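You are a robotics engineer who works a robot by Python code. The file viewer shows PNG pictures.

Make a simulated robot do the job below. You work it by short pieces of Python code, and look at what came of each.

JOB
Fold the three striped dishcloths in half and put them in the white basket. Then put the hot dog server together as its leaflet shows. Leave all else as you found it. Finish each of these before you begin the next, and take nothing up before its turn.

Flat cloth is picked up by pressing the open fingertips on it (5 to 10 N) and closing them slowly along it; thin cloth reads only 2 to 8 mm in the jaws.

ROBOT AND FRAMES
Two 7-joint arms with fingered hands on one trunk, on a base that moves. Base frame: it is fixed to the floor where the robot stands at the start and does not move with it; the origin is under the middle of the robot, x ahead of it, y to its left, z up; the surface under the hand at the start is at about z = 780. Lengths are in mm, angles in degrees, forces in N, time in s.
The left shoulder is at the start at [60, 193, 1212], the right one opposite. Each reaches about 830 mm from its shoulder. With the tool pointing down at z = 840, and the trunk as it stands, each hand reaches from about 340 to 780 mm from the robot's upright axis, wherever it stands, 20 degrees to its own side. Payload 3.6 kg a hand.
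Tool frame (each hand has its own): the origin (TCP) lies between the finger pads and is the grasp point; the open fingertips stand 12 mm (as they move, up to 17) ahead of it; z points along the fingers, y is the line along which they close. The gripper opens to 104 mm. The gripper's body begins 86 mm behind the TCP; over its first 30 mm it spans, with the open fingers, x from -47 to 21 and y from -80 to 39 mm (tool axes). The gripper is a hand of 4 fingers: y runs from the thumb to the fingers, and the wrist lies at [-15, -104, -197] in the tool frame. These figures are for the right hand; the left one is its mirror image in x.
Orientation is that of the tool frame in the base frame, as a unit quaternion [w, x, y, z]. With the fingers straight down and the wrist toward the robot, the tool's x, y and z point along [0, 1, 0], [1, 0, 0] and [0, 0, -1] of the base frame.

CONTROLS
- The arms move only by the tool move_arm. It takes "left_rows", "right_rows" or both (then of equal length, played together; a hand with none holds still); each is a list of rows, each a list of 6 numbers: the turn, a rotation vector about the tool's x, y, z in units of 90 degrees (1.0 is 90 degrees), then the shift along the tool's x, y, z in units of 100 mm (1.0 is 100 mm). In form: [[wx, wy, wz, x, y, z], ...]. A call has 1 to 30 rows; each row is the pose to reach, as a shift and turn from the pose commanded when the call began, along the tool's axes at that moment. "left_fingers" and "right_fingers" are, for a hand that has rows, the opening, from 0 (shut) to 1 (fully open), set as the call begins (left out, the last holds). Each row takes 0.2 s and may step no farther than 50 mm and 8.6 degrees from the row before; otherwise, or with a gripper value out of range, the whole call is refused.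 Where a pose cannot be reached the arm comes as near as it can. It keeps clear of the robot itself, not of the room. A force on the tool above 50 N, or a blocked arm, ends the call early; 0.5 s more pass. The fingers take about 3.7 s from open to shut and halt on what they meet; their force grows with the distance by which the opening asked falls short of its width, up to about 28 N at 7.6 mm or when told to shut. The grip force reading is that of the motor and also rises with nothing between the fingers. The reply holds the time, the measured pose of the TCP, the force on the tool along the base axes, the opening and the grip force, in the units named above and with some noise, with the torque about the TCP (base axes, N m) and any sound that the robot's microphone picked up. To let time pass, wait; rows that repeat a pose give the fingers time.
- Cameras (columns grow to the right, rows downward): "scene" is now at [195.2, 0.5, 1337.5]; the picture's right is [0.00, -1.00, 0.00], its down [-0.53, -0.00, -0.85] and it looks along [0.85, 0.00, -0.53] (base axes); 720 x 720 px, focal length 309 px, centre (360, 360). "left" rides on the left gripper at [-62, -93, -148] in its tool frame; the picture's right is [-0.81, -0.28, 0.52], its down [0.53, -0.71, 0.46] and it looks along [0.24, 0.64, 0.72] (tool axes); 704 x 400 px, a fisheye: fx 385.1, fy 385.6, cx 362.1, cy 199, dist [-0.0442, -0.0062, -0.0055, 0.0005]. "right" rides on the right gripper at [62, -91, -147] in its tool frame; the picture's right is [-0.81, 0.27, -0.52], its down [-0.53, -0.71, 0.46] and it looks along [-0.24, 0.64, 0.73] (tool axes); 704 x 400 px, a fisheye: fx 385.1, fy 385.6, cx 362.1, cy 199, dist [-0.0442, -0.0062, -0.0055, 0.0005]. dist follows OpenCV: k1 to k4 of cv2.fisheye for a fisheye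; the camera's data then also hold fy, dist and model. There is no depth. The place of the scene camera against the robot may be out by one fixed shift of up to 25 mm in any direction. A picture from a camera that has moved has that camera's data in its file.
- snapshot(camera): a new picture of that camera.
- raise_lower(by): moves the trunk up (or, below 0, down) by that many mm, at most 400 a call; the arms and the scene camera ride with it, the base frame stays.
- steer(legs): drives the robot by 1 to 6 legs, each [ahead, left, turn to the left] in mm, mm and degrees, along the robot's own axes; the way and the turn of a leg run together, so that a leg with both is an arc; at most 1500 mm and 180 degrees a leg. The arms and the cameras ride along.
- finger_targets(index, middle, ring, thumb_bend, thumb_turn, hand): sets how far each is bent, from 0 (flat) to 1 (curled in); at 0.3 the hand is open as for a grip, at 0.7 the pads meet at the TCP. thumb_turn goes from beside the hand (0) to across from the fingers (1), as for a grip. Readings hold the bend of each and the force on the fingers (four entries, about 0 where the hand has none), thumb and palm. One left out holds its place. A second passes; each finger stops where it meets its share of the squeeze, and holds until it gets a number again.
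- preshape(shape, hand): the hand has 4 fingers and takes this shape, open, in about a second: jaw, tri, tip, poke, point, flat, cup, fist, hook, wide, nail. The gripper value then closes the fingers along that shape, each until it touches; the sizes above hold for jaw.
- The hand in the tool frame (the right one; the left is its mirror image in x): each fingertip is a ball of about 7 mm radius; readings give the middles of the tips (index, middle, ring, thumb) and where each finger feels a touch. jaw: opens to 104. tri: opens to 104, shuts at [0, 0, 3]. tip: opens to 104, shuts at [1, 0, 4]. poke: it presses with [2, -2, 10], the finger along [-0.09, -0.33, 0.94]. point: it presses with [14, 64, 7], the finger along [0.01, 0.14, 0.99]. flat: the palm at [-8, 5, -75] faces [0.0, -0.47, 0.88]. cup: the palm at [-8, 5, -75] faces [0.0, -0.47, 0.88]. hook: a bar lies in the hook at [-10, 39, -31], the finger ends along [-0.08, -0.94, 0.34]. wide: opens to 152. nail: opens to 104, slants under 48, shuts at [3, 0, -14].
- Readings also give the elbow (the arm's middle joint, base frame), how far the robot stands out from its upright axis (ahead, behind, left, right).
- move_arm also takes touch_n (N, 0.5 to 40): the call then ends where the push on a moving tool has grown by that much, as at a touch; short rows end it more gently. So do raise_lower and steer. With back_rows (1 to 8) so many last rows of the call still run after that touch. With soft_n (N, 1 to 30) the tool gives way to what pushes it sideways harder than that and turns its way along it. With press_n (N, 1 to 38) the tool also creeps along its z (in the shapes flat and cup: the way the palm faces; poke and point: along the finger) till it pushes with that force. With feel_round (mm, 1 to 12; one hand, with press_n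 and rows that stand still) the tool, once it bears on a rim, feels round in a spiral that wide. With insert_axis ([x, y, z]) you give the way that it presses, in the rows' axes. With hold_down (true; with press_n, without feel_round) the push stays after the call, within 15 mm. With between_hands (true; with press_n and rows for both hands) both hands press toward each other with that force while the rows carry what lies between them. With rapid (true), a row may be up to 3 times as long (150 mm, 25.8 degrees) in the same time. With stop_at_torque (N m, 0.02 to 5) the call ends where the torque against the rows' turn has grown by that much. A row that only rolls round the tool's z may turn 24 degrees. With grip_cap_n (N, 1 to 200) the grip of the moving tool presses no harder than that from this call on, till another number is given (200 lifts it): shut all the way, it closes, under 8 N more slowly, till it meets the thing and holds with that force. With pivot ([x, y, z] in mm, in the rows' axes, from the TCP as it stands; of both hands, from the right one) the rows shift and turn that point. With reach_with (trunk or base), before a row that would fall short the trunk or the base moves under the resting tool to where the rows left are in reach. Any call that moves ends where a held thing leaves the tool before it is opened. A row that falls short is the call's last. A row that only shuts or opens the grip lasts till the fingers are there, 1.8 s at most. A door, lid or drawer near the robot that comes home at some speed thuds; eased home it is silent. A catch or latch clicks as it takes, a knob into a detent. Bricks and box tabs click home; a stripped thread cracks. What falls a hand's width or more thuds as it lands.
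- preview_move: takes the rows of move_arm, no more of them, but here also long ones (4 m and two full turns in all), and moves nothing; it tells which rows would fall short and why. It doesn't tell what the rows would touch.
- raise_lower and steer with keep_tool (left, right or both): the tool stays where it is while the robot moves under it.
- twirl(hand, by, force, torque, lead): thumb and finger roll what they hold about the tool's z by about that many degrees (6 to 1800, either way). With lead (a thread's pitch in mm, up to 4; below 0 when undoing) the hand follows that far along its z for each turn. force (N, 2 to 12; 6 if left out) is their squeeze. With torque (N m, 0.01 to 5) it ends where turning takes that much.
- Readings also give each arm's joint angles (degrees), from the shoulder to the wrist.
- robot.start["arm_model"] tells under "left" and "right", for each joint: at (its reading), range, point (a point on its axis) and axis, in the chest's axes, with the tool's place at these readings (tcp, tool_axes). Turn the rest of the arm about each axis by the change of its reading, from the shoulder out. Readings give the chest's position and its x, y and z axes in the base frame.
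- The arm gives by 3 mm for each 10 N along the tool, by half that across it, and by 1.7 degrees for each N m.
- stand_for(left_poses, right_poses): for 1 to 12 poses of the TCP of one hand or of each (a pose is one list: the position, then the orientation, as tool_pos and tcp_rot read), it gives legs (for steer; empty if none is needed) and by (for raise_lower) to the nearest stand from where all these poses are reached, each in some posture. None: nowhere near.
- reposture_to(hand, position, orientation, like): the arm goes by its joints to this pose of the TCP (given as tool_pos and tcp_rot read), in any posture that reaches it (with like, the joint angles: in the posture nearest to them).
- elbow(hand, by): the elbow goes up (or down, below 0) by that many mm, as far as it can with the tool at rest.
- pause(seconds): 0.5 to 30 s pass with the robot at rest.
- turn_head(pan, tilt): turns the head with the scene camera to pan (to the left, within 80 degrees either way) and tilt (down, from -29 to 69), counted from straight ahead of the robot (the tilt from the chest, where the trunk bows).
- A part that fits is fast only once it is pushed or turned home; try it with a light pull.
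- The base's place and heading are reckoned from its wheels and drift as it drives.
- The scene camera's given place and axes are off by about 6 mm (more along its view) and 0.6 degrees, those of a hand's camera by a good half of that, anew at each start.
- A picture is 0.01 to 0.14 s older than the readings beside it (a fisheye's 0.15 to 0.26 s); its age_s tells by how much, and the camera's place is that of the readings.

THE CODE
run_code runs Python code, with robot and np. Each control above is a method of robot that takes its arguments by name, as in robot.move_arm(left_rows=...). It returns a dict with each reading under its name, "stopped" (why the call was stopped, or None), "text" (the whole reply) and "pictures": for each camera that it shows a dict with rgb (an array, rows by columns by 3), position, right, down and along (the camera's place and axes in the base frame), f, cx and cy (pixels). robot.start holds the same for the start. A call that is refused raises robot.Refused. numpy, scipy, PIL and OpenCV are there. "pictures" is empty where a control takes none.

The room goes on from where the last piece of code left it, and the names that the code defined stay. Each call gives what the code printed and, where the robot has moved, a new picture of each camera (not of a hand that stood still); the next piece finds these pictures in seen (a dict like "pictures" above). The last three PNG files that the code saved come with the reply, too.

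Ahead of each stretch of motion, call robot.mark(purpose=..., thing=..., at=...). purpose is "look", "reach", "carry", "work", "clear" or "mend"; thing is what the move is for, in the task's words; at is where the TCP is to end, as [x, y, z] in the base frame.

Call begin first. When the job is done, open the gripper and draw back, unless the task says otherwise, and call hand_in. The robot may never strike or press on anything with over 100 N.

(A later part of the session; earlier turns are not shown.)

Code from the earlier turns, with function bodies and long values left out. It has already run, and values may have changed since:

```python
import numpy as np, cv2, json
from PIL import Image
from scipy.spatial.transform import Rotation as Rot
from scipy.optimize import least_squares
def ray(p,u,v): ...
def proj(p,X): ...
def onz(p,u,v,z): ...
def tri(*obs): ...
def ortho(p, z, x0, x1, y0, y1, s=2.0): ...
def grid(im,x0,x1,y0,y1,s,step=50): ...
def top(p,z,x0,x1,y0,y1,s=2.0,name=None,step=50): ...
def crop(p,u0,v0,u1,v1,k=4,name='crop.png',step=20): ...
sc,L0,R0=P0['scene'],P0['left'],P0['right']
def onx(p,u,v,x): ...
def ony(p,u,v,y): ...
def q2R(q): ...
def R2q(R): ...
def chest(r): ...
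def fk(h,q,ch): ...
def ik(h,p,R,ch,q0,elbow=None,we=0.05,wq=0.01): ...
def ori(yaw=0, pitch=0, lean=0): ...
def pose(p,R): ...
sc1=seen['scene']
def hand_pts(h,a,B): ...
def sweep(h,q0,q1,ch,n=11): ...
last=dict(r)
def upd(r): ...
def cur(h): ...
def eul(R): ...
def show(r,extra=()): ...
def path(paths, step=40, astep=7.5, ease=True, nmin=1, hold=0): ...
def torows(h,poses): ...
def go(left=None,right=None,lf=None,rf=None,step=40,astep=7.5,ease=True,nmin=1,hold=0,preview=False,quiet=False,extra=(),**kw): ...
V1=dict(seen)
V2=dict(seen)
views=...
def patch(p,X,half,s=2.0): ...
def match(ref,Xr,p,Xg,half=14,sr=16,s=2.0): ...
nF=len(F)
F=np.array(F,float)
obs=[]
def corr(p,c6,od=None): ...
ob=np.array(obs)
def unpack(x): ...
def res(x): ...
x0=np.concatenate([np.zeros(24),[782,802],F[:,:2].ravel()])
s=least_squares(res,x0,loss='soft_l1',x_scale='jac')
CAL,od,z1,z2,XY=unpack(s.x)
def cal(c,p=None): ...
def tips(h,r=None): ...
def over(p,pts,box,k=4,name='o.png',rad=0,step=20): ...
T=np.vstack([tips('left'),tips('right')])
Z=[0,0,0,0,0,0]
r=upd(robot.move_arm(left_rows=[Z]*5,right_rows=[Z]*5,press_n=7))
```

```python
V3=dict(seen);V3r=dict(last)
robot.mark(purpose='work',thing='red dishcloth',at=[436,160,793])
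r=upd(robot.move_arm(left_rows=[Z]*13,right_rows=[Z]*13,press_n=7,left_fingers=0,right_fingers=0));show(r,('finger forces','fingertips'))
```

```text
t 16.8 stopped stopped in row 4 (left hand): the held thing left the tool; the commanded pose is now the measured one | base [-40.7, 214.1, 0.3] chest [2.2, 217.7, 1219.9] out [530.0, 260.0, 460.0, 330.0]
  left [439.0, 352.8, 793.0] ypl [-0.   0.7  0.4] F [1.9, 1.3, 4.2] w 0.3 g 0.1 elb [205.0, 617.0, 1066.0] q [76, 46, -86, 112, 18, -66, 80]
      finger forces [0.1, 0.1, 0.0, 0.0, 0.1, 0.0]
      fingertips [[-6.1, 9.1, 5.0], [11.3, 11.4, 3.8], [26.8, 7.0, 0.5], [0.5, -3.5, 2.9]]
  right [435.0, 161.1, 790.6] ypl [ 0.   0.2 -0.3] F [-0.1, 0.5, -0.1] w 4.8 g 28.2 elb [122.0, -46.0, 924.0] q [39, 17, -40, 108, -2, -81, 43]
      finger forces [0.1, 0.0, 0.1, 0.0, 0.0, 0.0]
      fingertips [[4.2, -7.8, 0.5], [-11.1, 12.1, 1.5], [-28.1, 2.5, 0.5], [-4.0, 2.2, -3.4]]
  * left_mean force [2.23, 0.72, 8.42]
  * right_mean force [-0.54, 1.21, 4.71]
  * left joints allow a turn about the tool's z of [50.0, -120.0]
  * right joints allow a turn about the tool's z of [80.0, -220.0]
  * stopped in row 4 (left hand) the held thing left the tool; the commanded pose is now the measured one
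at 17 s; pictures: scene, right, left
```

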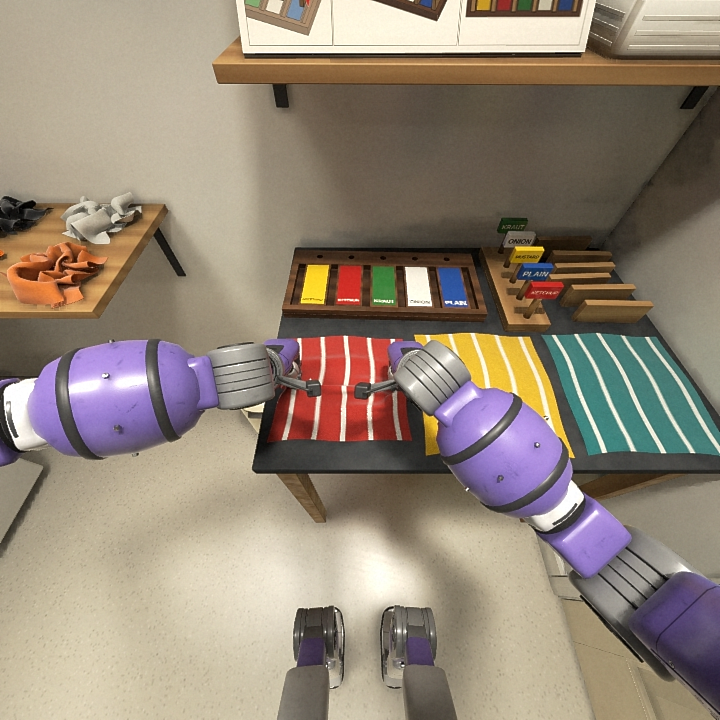

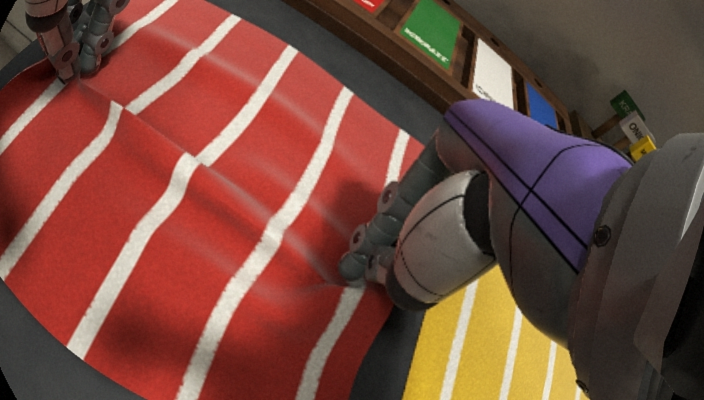

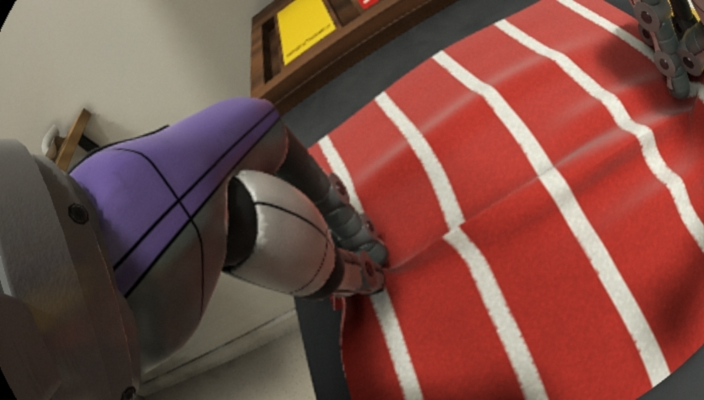

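```python
crop(seen['left'],260,140,560,400,4,'a.png');crop(seen['right'],220,150,480,400,4,'b.png')
a=top(cal('scene'),782,270,620,80,420,3,None);b=crop(seen['right'],0,0,200,175,6,None)
Image.fromarray(np.hstack([a,b])).save('c.png')
print(r['text'])
```

```text
time: 16.8
left_tool_pos: [439.0, 352.8, 793.0]
left_tcp_rot: [0.007, 0.707, 0.707, 0.002]
left_force: [1.9, 1.3, 4.2]
left_mean force: [2.23, 0.72, 8.42]
left_moment: [-0.02, 0.02, -0.01]
left_width: 0.3
left_grip_force: 0.1
left_shape: jaw
left_bend: [0.68, 0.66, 0.7, 0.7, 1.0]
left_finger forces: [0.1, 0.1, 0.0, 0.0, 0.1, 0.0]
left_fingertips: [[-6.1, 9.1, 5.0], [11.3, 11.4, 3.8], [26.8, 7.0, 0.5], [0.5, -3.5, 2.9]]
left_joint angles: [75.6, 46.5, -86.3, 111.7, 18.0, -66.5, 80.2]
left_elbow: [205.0, 617.0, 1066.0]
right_tool_pos: [435.0, 161.1, 790.6]
right_tcp_rot: [-0.001, 0.707, 0.707, 0.003]
right_force: [-0.1, 0.5, -0.1]
right_mean force: [-0.54, 1.21, 4.71]
right_moment: [-0.06, -0.03, -0.03]
right_width: 4.8
right_grip_force: 28.2
right_shape: jaw
right_bend: [0.73, 0.69, 0.71, 0.69, 1.0]
right_finger forces: [0.1, 0.0, 0.1, 0.0, 0.0, 0.0]
right_fingertips: [[4.2, -7.8, 0.5], [-11.1, 12.1, 1.5], [-28.1, 2.5, 0.5], [-4.0, 2.2, -3.4]]
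right_joint angles: [39.3, 16.7, -39.7, 108.0, -1.9, -80.6, 43.1]
right_elbow: [122.0, -46.0, 924.0]
left joints allow a turn about the tool's z of: [50.0, -120.0]
right joints allow a turn about the tool's z of: [80.0, -220.0]
trunk travel left (down, up): [-442.0, 94.0]
robot x, y, heading: [-40.7, 214.1, 0.3]
stands out: [530.0, 260.0, 460.0, 330.0]
chest position: [2.2, 217.7, 1219.9]
chest axes: [[0.9123, 0.0021, -0.4094], [-0.0023, 1.0, 0.0], [0.4094, 0.001, 0.9123]]
head pan, tilt: [0.1, 54.9]
stopped in row 4 (left hand): the held thing left the tool; the commanded pose is now the measured one
at 17 s; pictures: a.png, b.png
```

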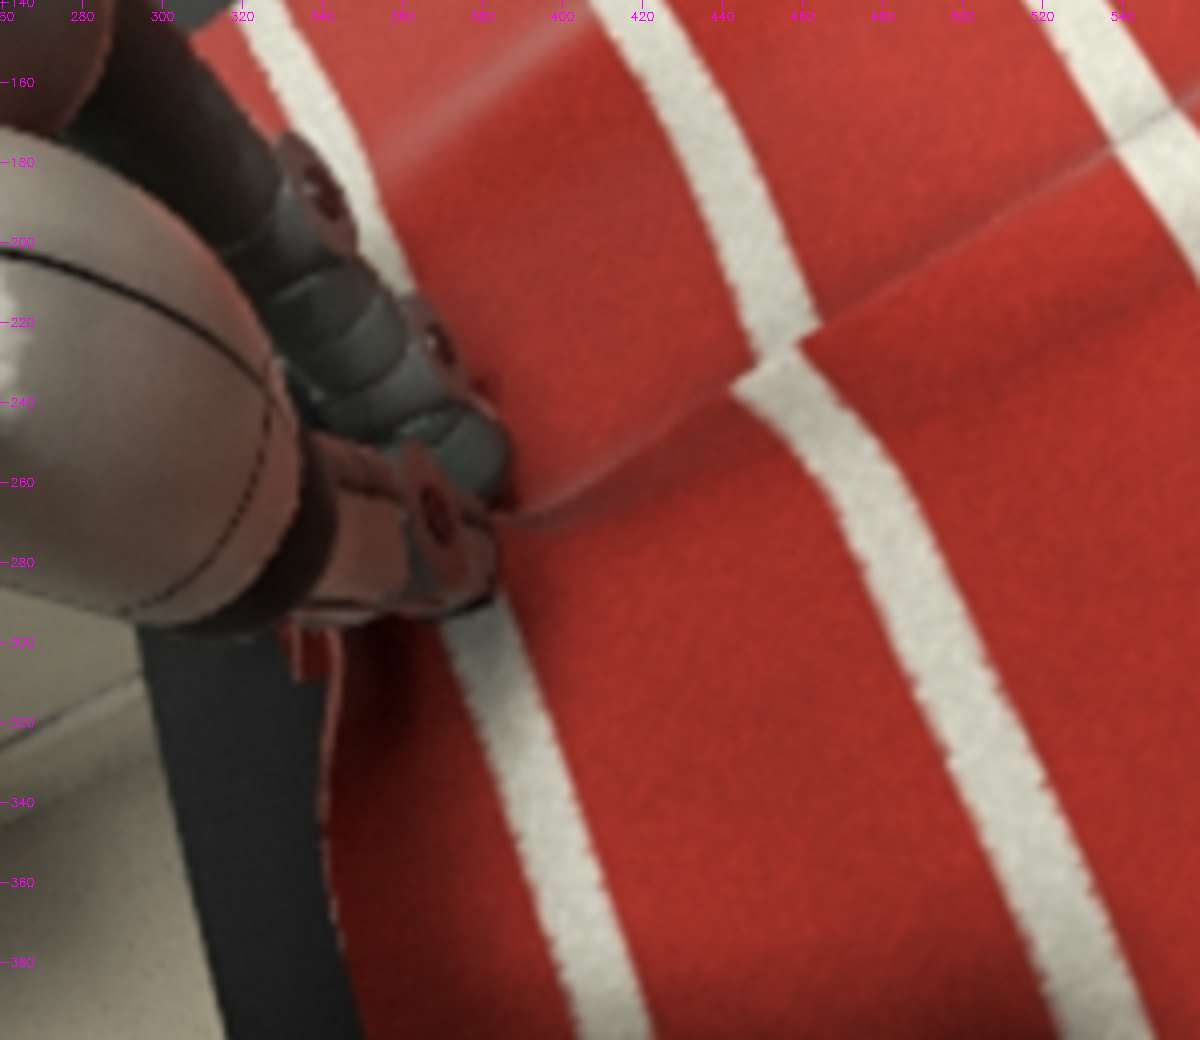

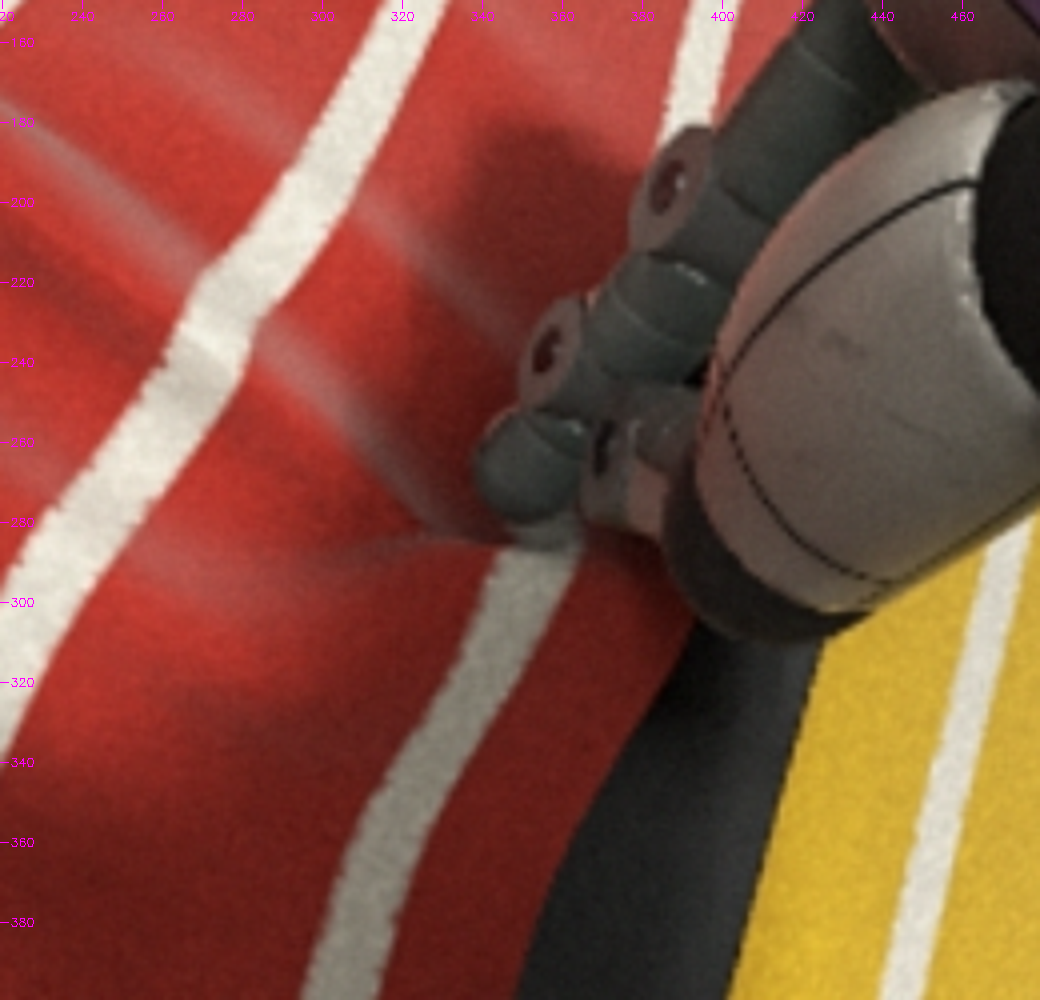

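```python
print(V3r['left_moment'],V3r['right_moment'],V3r['left_force'],V3r['right_force'])
top(cal('scene'),781,270,620,80,420,3,'a.png');crop(seen['right'],0,0,200,175,6,'b.png');crop(seen['left'],560,0,704,160,6,'c.png')
```

```text
[0.01, -0.08, 0.0] [-0.11, -0.03, -0.05] [-0.5, 1.1, 7.0] [-0.2, 0.2, 6.1]
at 17 s; pictures: a.png, b.png, c.png
```

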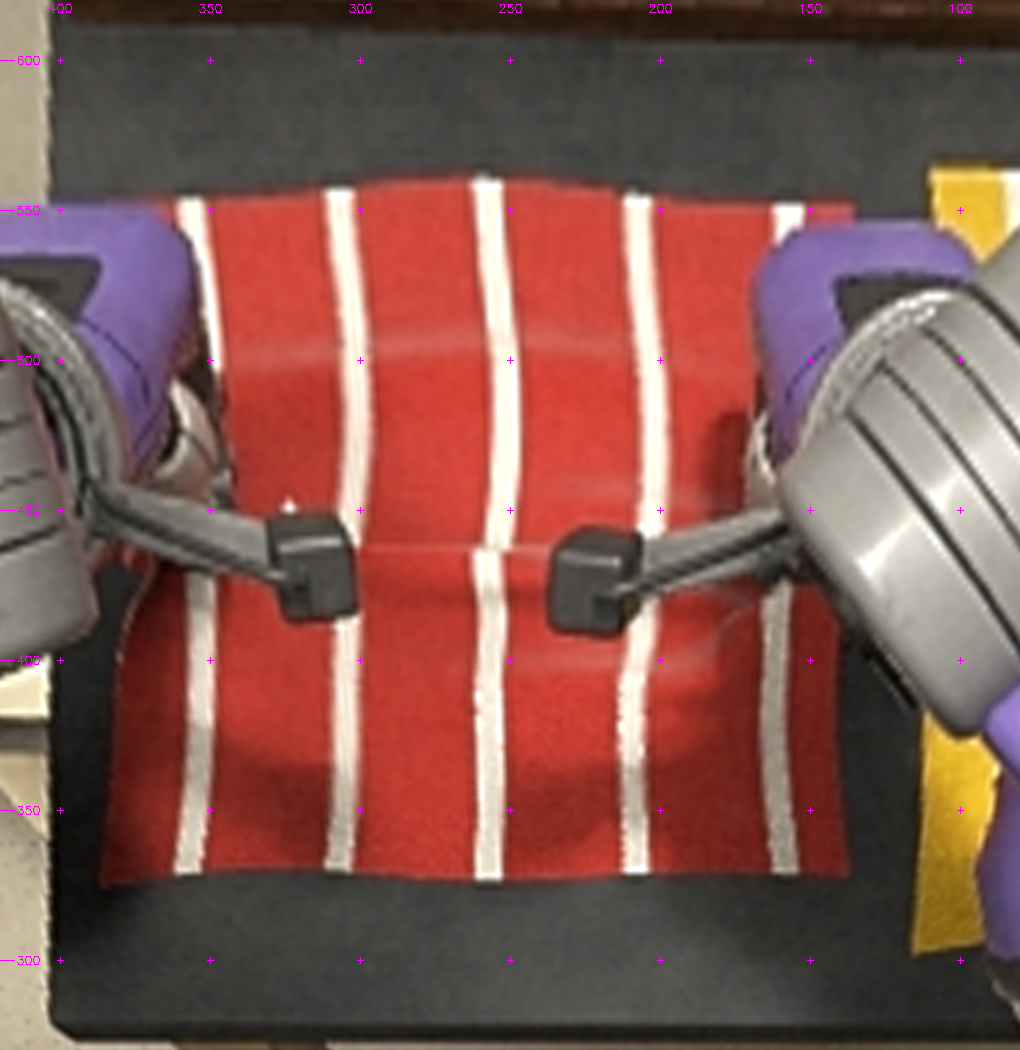

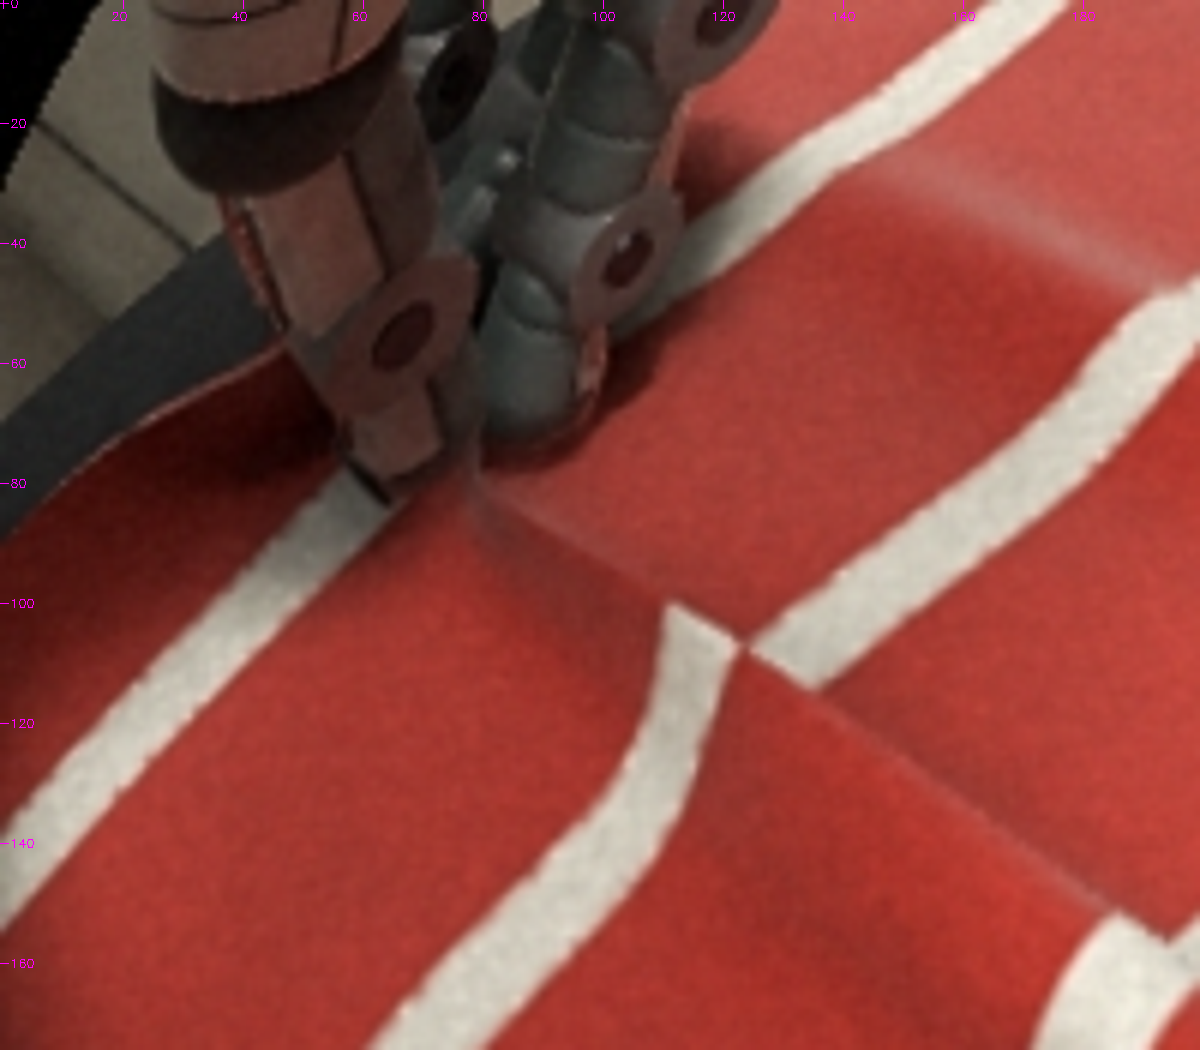

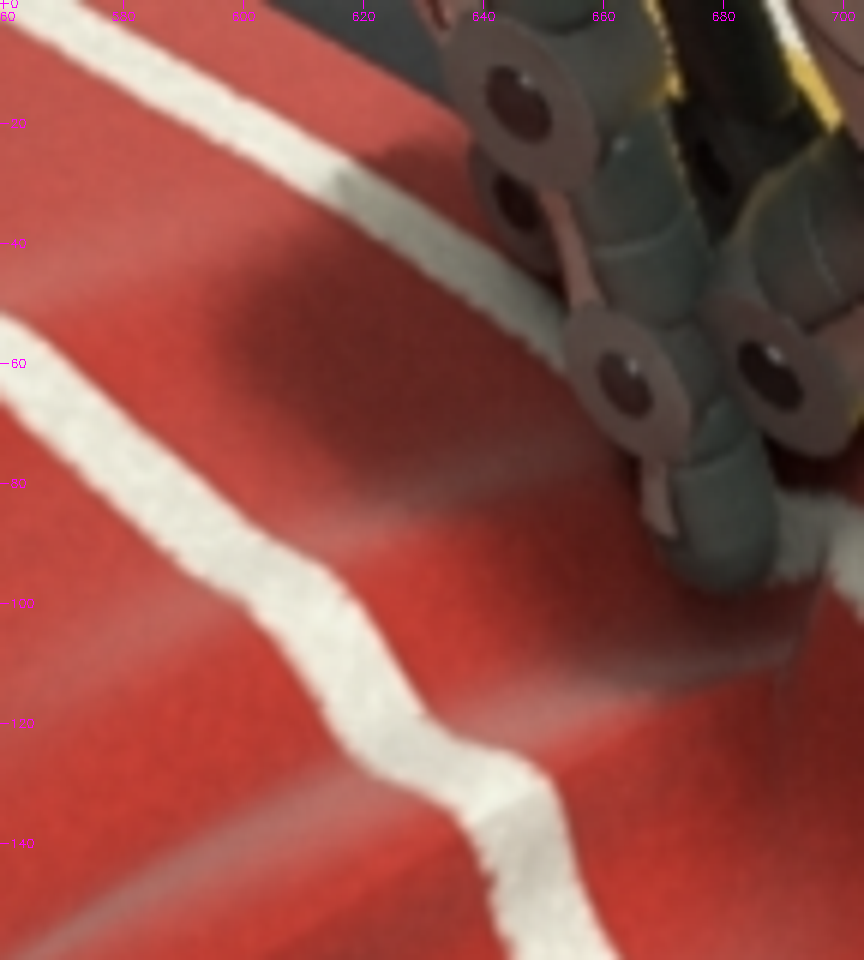

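```python
r=upd(robot.move_arm(left_rows=[Z]*4,left_fingers=0));show(r,('finger forces','fingertips'))
crop(r['pictures']['left'],260,140,560,400,4,'a.png') if 'left' in r['pictures'] else None
```

```text
t 20.0 stopped None | base [-40.7, 214.1, 0.3] chest [2.1, 217.8, 1220.0] out [520.0, 260.0, 460.0, 330.0]
  left [438.9, 352.5, 793.0] ypl [-0.   0.6  0.3] F [1.2, 0.3, 4.0] w 0.0 g 28.0 elb [206.0, 617.0, 1066.0] q [76, 46, -86, 112, 18, -67, 80]
      finger forces [0.0, 0.0, 0.0, 0.0, 0.0, 0.0]
      fingertips [[-7.6, 3.1, 3.7], [10.4, 4.1, 4.0], [27.8, -1.1, 1.0], [0.8, 3.3, 1.9]]
  right [436.8, 162.1, 792.8] ypl [ 0.2  0.6 -0.4] F [1.2, 1.8, 3.9] w 0.0 g 28.2 elb [123.0, -46.0, 924.0] q [40, 17, -40, 108, -2, -80, 43]
      finger forces [0.1, 0.0, 0.1, 0.1, 0.0, 0.0]
      fingertips [[5.9, -3.9, 1.0], [-13.9, 6.6, 3.4], [-27.9, -0.2, 0.2], [-4.3, 7.6, 0.5]]
  * left_mean force [1.22, 0.43, 3.76]
  * right_mean force [1.31, 1.85, 3.91]
  * left joints allow a turn about the tool's z of [50.0, -120.0]
at 20 s; pictures: scene, right
```

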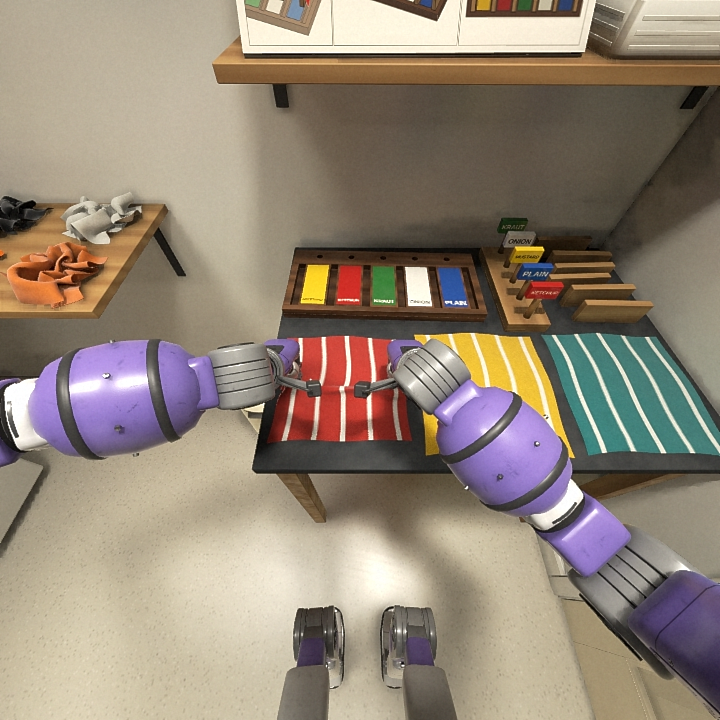

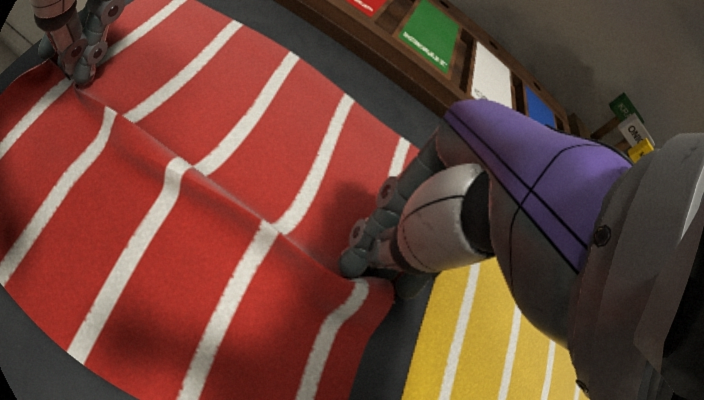

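```python
robot.mark(purpose='work',thing='red dishcloth',at=[436,162,823])
r=go(left=[((438,353,823),ori())],right=[((437,162,823),ori())],step=8,extra=('finger forces','fingertips'))
```

```text
t 22.8 stopped None | base [-40.7, 214.1, 0.3] chest [2.4, 217.6, 1219.9] out [520.0, 260.0, 470.0, 330.0]
  left [437.3, 352.3, 821.8] ypl [-0.  -0.   0.3] F [0.2, 0.0, 0.0] w 0.0 g 2.9 elb [208.0, 623.0, 1078.0] q [78, 48, -84, 116, 22, -70, 78]
      finger forces [0.0, 0.0, 0.1, 0.1, 0.0, 0.1]
      fingertips [[-7.2, 4.1, 4.5], [11.6, 3.6, 3.9], [27.7, 2.8, 0.8], [2.1, -4.5, 2.3]]
  right [436.0, 160.9, 820.7] ypl [ 0.  -0.3  0.2] F [-0.2, 0.5, -0.5] w 0.0 g 2.8 elb [134.0, -43.0, 928.0] q [42, 16, -39, 112, 0, -87, 42]
      finger forces [0.0, 0.1, 0.1, 0.0, 0.1, 0.0]
      fingertips [[6.8, -1.2, 0.0], [-11.8, 7.4, 5.7], [-28.1, 3.6, 0.3], [-3.4, 5.4, 0.9]]
  * left joints allow a turn about the tool's z of [50.0, -110.0]
  * right joints allow a turn about the tool's z of [70.0, -220.0]
at 23 s; pictures: scene, right, left
```

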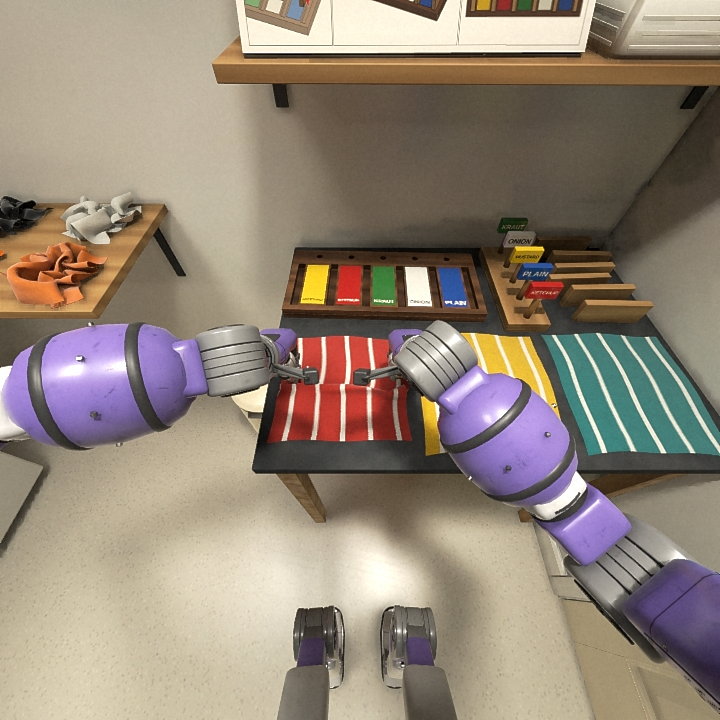

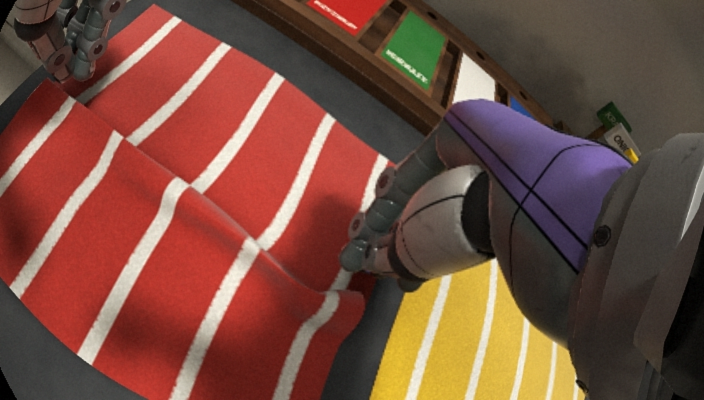

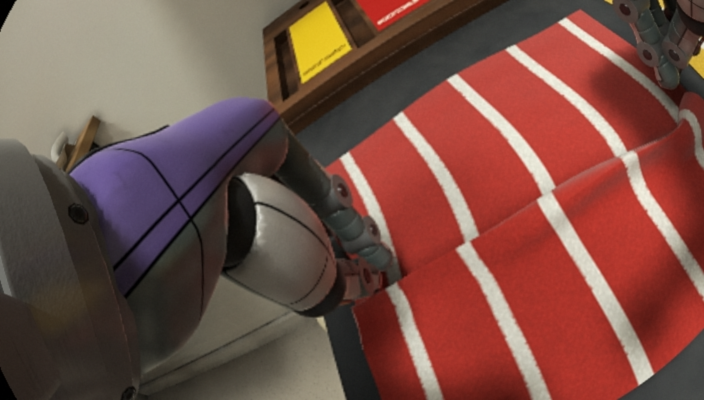

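```python
crop(seen['left'],330,0,704,400,3,'a.png');crop(seen['right'],0,0,400,400,3,'b.png')
top(cal('scene'),781,270,620,80,420,3,'c.png')
```

```text
at 23 s; pictures: a.png, b.png, c.png
```

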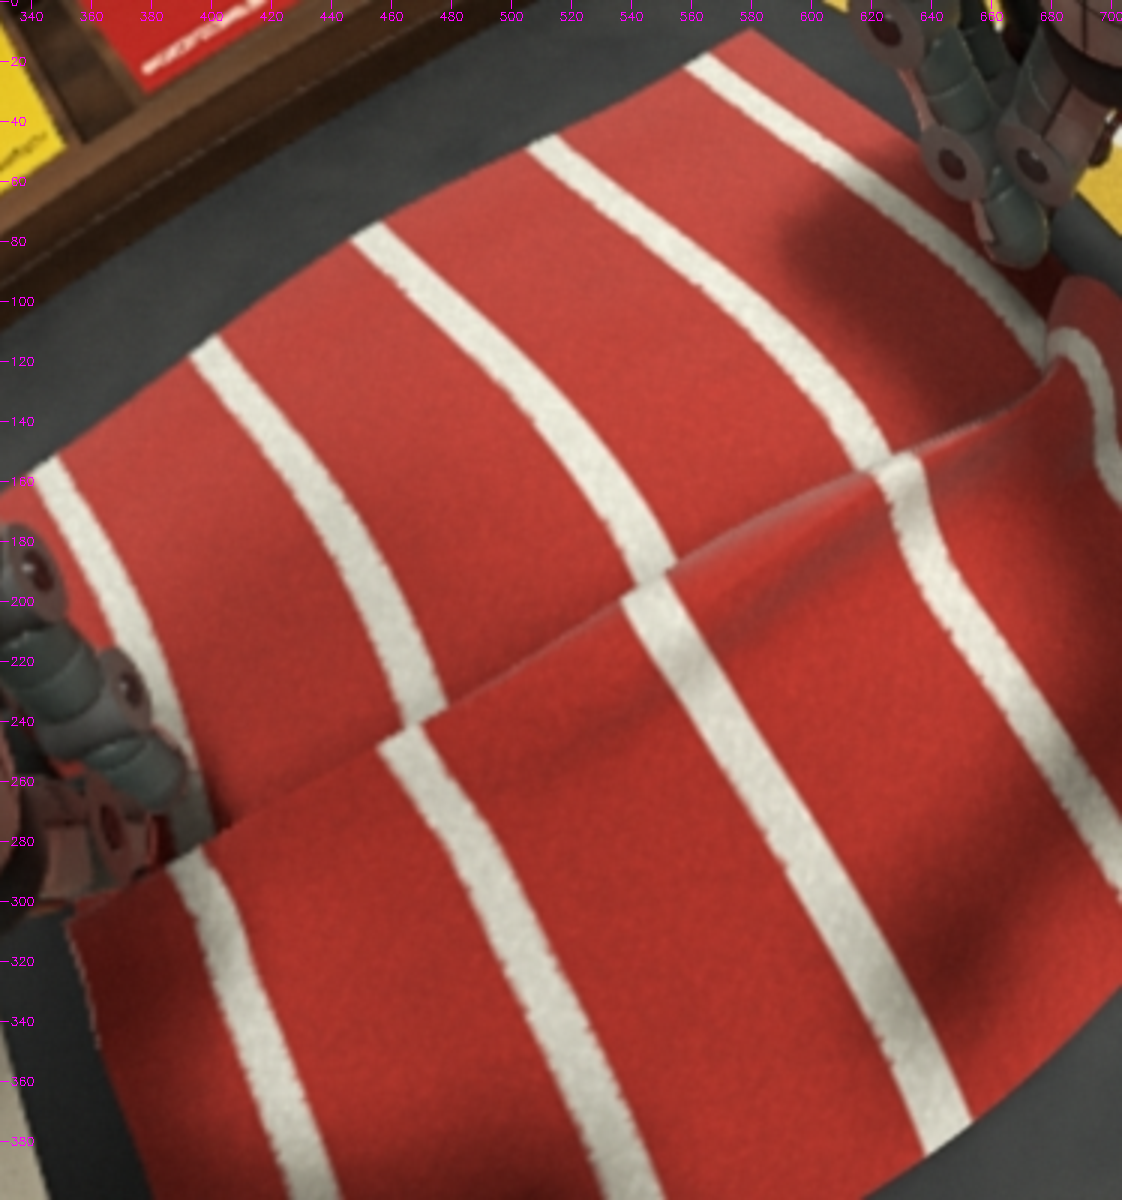

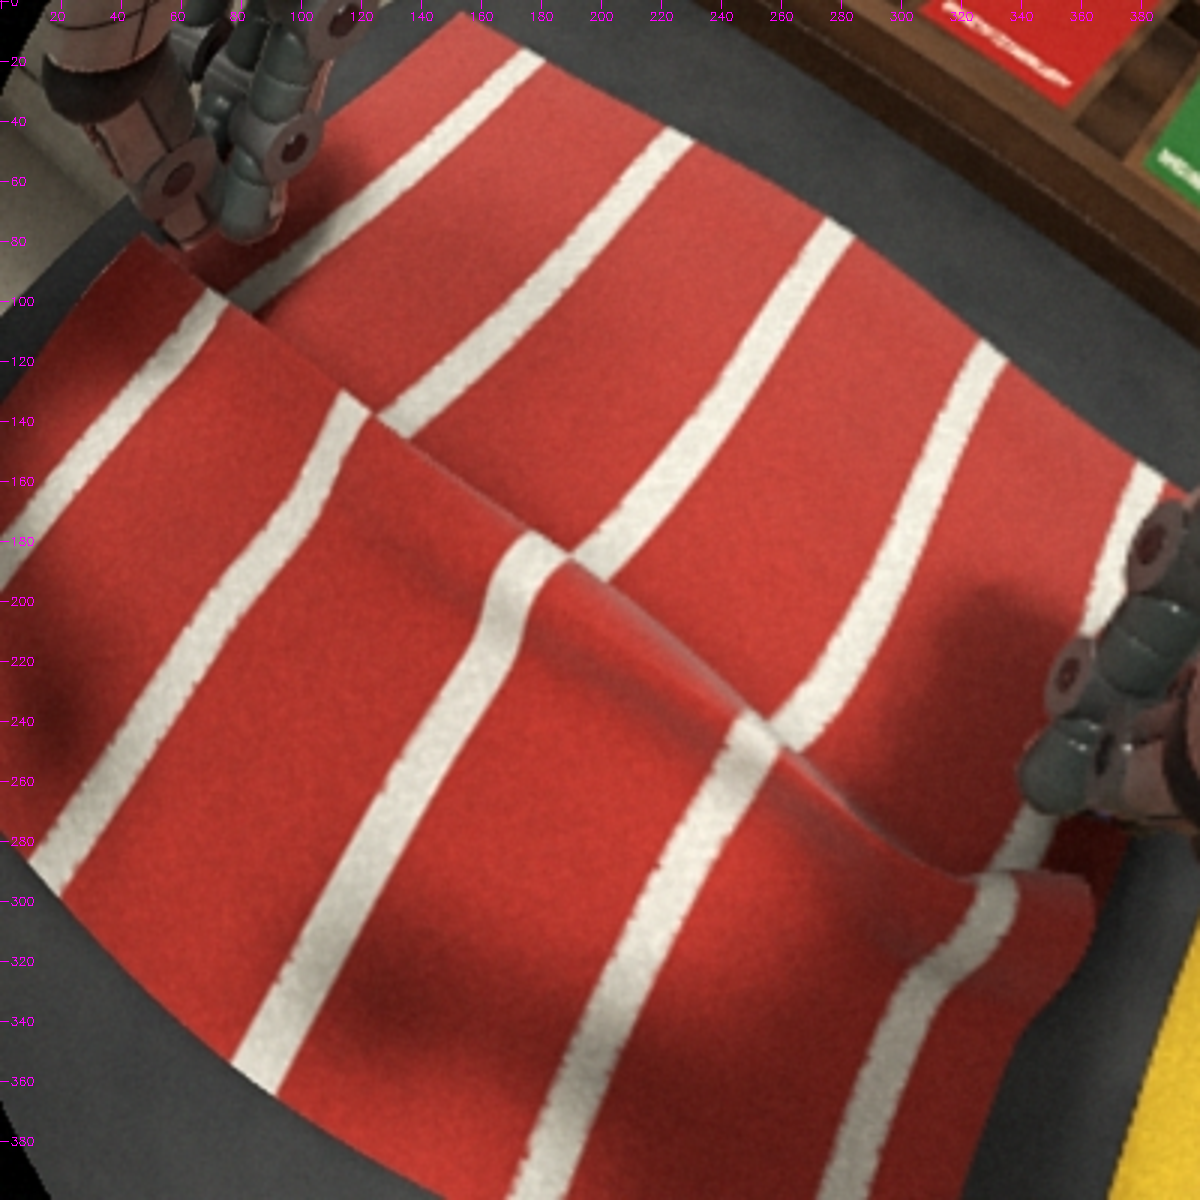

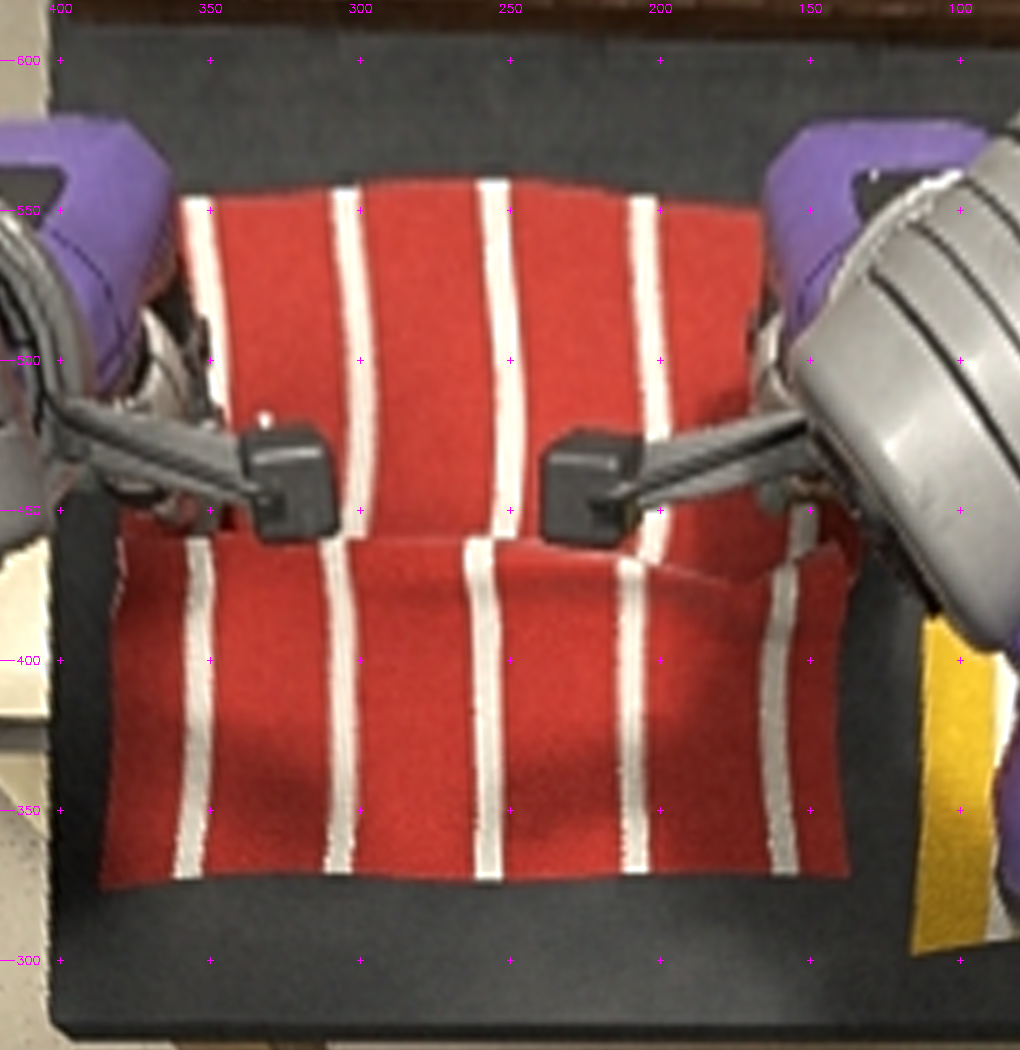

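```python
Lc,Rc=cal('left'),cal('right')
for a,b in [((351,305),(47,79)),((392,285),(71,98)),((462,244),(118,133)),((544,194),(183,181)),((629,154),(252,241)),((686,110),(331,291)),((581,9),(153,4)),((452,76),(279,75))]:
    print(tri((Lc,*a),(Rc,*b)))
```

```text
(array([438.6, 378.2, 790.3]), array([2.7, 2.7]))
(array([438.5, 351.2, 789.9]), array([1.9, 1.9]))
(array([437.5, 306.7, 793. ]), array([1.9, 1.9]))
(array([434.2, 257.5, 797.6]), array([2., 2.]))
(array([420.4, 211.5, 809.4]), array([1.4, 1.4]))
(array([416.9, 167.6, 813.8]), array([1.6, 1.6]))
(array([386.5, 258.2, 932.2]), array([3.3, 3.3]))
(array([556.2, 255.1, 786.5]), array([1.8, 1.8]))
at 23 s; pictures: none, as the robot has not moved
```

```python
robot.mark(purpose='mend',thing='red dishcloth',at=[440,163,793])
r=go(left=[((441,351,828),ori())],right=[((440,163,832),ori())],lf=0.9,rf=0.9,nmin=14,quiet=True)
r=go(left=[((441,351,797),ori())],right=[((440,163,797),ori())],step=15,quiet=True)
r=upd(robot.move_arm(left_rows=[Z]*5,right_rows=[Z]*5,press_n=8));show(r,('moment','fingertips'))
```

```text
t 29.2 stopped None | base [-40.6, 214.1, 0.3] chest [1.2, 217.5, 1219.6] out [560.0, 260.0, 460.0, 330.0]
  left [441.4, 350.9, 792.1] ypl [ 0.2  0.7 -0.2] F [-1.0, 0.3, 8.2] w 91.8 g 0.1 elb [208.0, 613.0, 1064.0] q [76, 46, -86, 111, 18, -67, 80]
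      moment [0.08, -0.28, 0.05]
      fingertips [[-6.8, 59.0, 1.8], [11.4, 53.3, 4.2], [28.1, 54.2, 0.5], [0.1, -55.6, 3.1]]
  right [441.0, 163.4, 791.2] ypl [ 0.   0.6 -0.3] F [-0.4, -0.8, 8.8] w 91.8 g 0.0 elb [125.0, -41.0, 923.0] q [40, 16, -39, 107, -2, -80, 42]
      moment [-0.09, -0.22, -0.07]
      fingertips [[5.9, 53.3, 3.8], [-10.9, 53.7, 3.4], [-28.0, 54.8, -0.3], [0.3, -54.4, 2.5]]
  * left_mean force [-1.27, 0.57, 5.49]
  * right_mean force [-0.19, -0.23, 5.06]
  * left joints allow a turn about the tool's z of [50.0, -120.0]
  * right joints allow a turn about the tool's z of [70.0, -220.0]
at 29 s; pictures: scene, right, left
```

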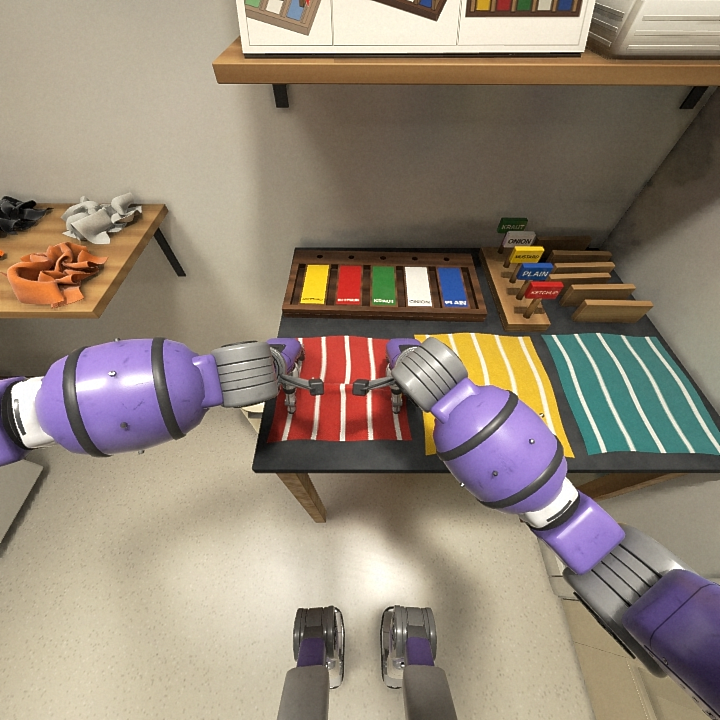

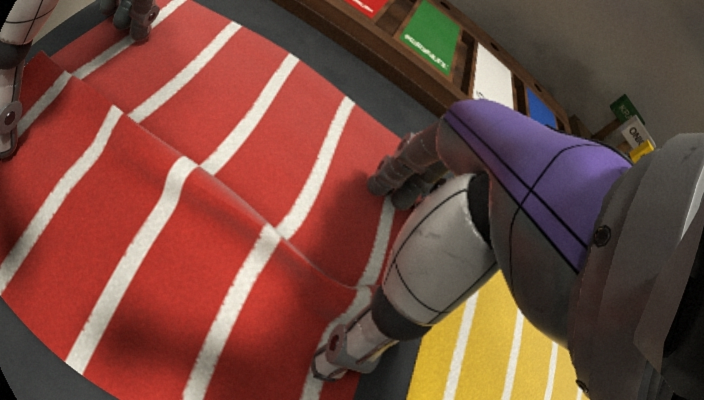

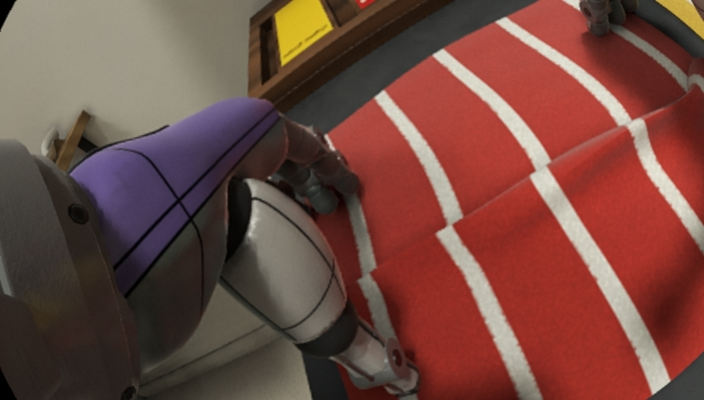

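```python
robot.mark(purpose='work',thing='red dishcloth',at=[441,163,792])
r=upd(robot.move_arm(left_rows=[Z]*4,right_rows=[Z]*4,press_n=8,left_fingers=0.3,right_fingers=0.3,grip_cap_n=7.5));show(r,('moment','fingertips'))
```

```text
t 31.5 stopped None | base [-40.7, 214.1, 0.3] chest [1.4, 217.6, 1219.5] out [550.0, 260.0, 460.0, 330.0]
  left [441.3, 350.9, 792.4] ypl [ 0.   0.2 -0.1] F [-1.1, -0.9, 7.7] w 69.2 g 7.4 elb [209.0, 614.0, 1065.0] q [76, 46, -86, 111, 19, -67, 79]
      moment [0.08, 0.05, 0.03]
      fingertips [[-5.3, 25.6, 4.0], [10.6, 46.0, 3.3], [28.3, 34.1, -0.4], [-0.1, -43.2, 4.0]]
  right [440.5, 163.9, 792.5] ypl [ 0.2  0.4 -0.4] F [-2.4, 0.3, 8.3] w 60.2 g 7.3 elb [126.0, -41.0, 923.0] q [40, 16, -39, 107, -2, -80, 42]
      moment [-0.07, 0.11, -0.01]
      fingertips [[5.6, 20.7, 3.0], [-11.3, 44.8, 4.8], [-26.6, 31.7, 0.8], [-0.6, -39.8, 3.0]]
  * left_mean force [-0.4, -0.76, 8.34]
  * right_mean force [-2.01, -0.01, 8.48]
  * left joints allow a turn about the tool's z of [50.0, -120.0]
  * right joints allow a turn about the tool's z of [70.0, -220.0]
at 32 s; pictures: scene, right, left
```

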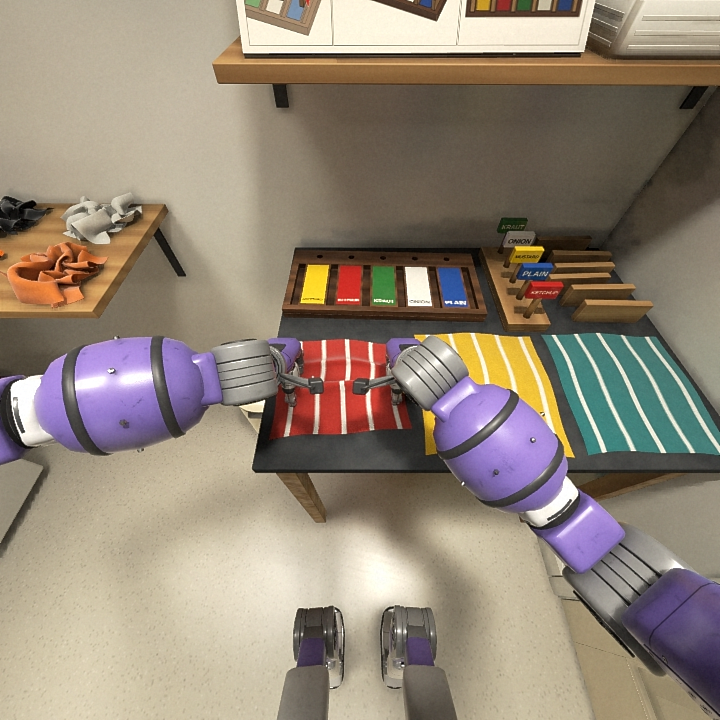

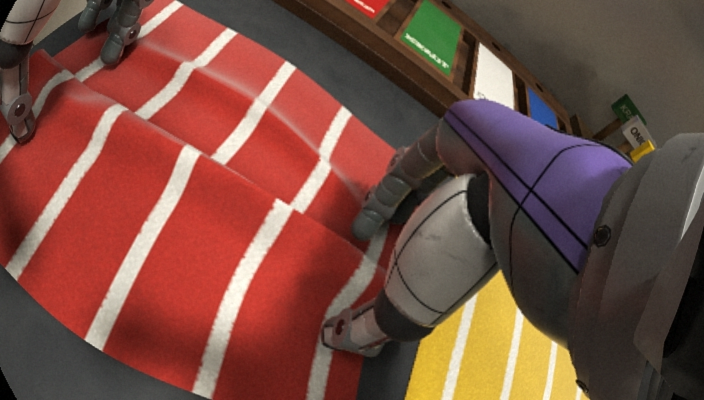

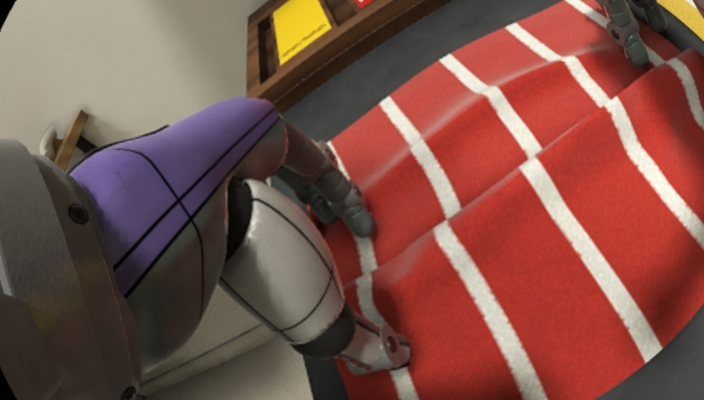

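```python
r=upd(robot.move_arm(left_rows=[Z]*5,right_rows=[Z]*5,press_n=5,left_fingers=0.12,right_fingers=0.12,grip_cap_n=18));show(r,('moment','fingertips'))
```

```text
t 35.4 stopped None | base [-40.7, 214.1, 0.3] chest [2.1, 217.6, 1219.5] out [540.0, 260.0, 460.0, 330.0]
  left [442.3, 350.7, 792.9] ypl [ 0.   0.4 -0.1] F [2.8, 0.0, 6.5] w 6.7 g 1.5 elb [209.0, 614.0, 1065.0] q [76, 46, -86, 111, 19, -67, 79]
      moment [0.01, -0.05, -0.03]
      fingertips [[-6.2, 0.4, 4.0], [10.3, 14.2, 3.5], [27.2, 0.7, 0.0], [0.8, -14.1, 2.6]]
  right [440.9, 163.7, 791.8] ypl [ 0.   0.5 -0.5] F [0.4, 0.5, 5.8] w 9.0 g 1.7 elb [125.0, -41.0, 923.0] q [40, 16, -39, 107, -2, -80, 42]
      moment [-0.09, -0.07, -0.05]
      fingertips [[5.9, 2.2, 3.5], [-12.1, 15.5, 3.0], [-27.0, 2.2, 0.0], [-2.2, -13.3, 1.6]]
  * left_mean force [2.78, -0.41, 5.71]
  * right_mean force [1.1, 0.29, 5.17]
  * left joints allow a turn about the tool's z of [50.0, -120.0]
  * right joints allow a turn about the tool's z of [70.0, -220.0]
at 36 s; pictures: scene, right, left
```

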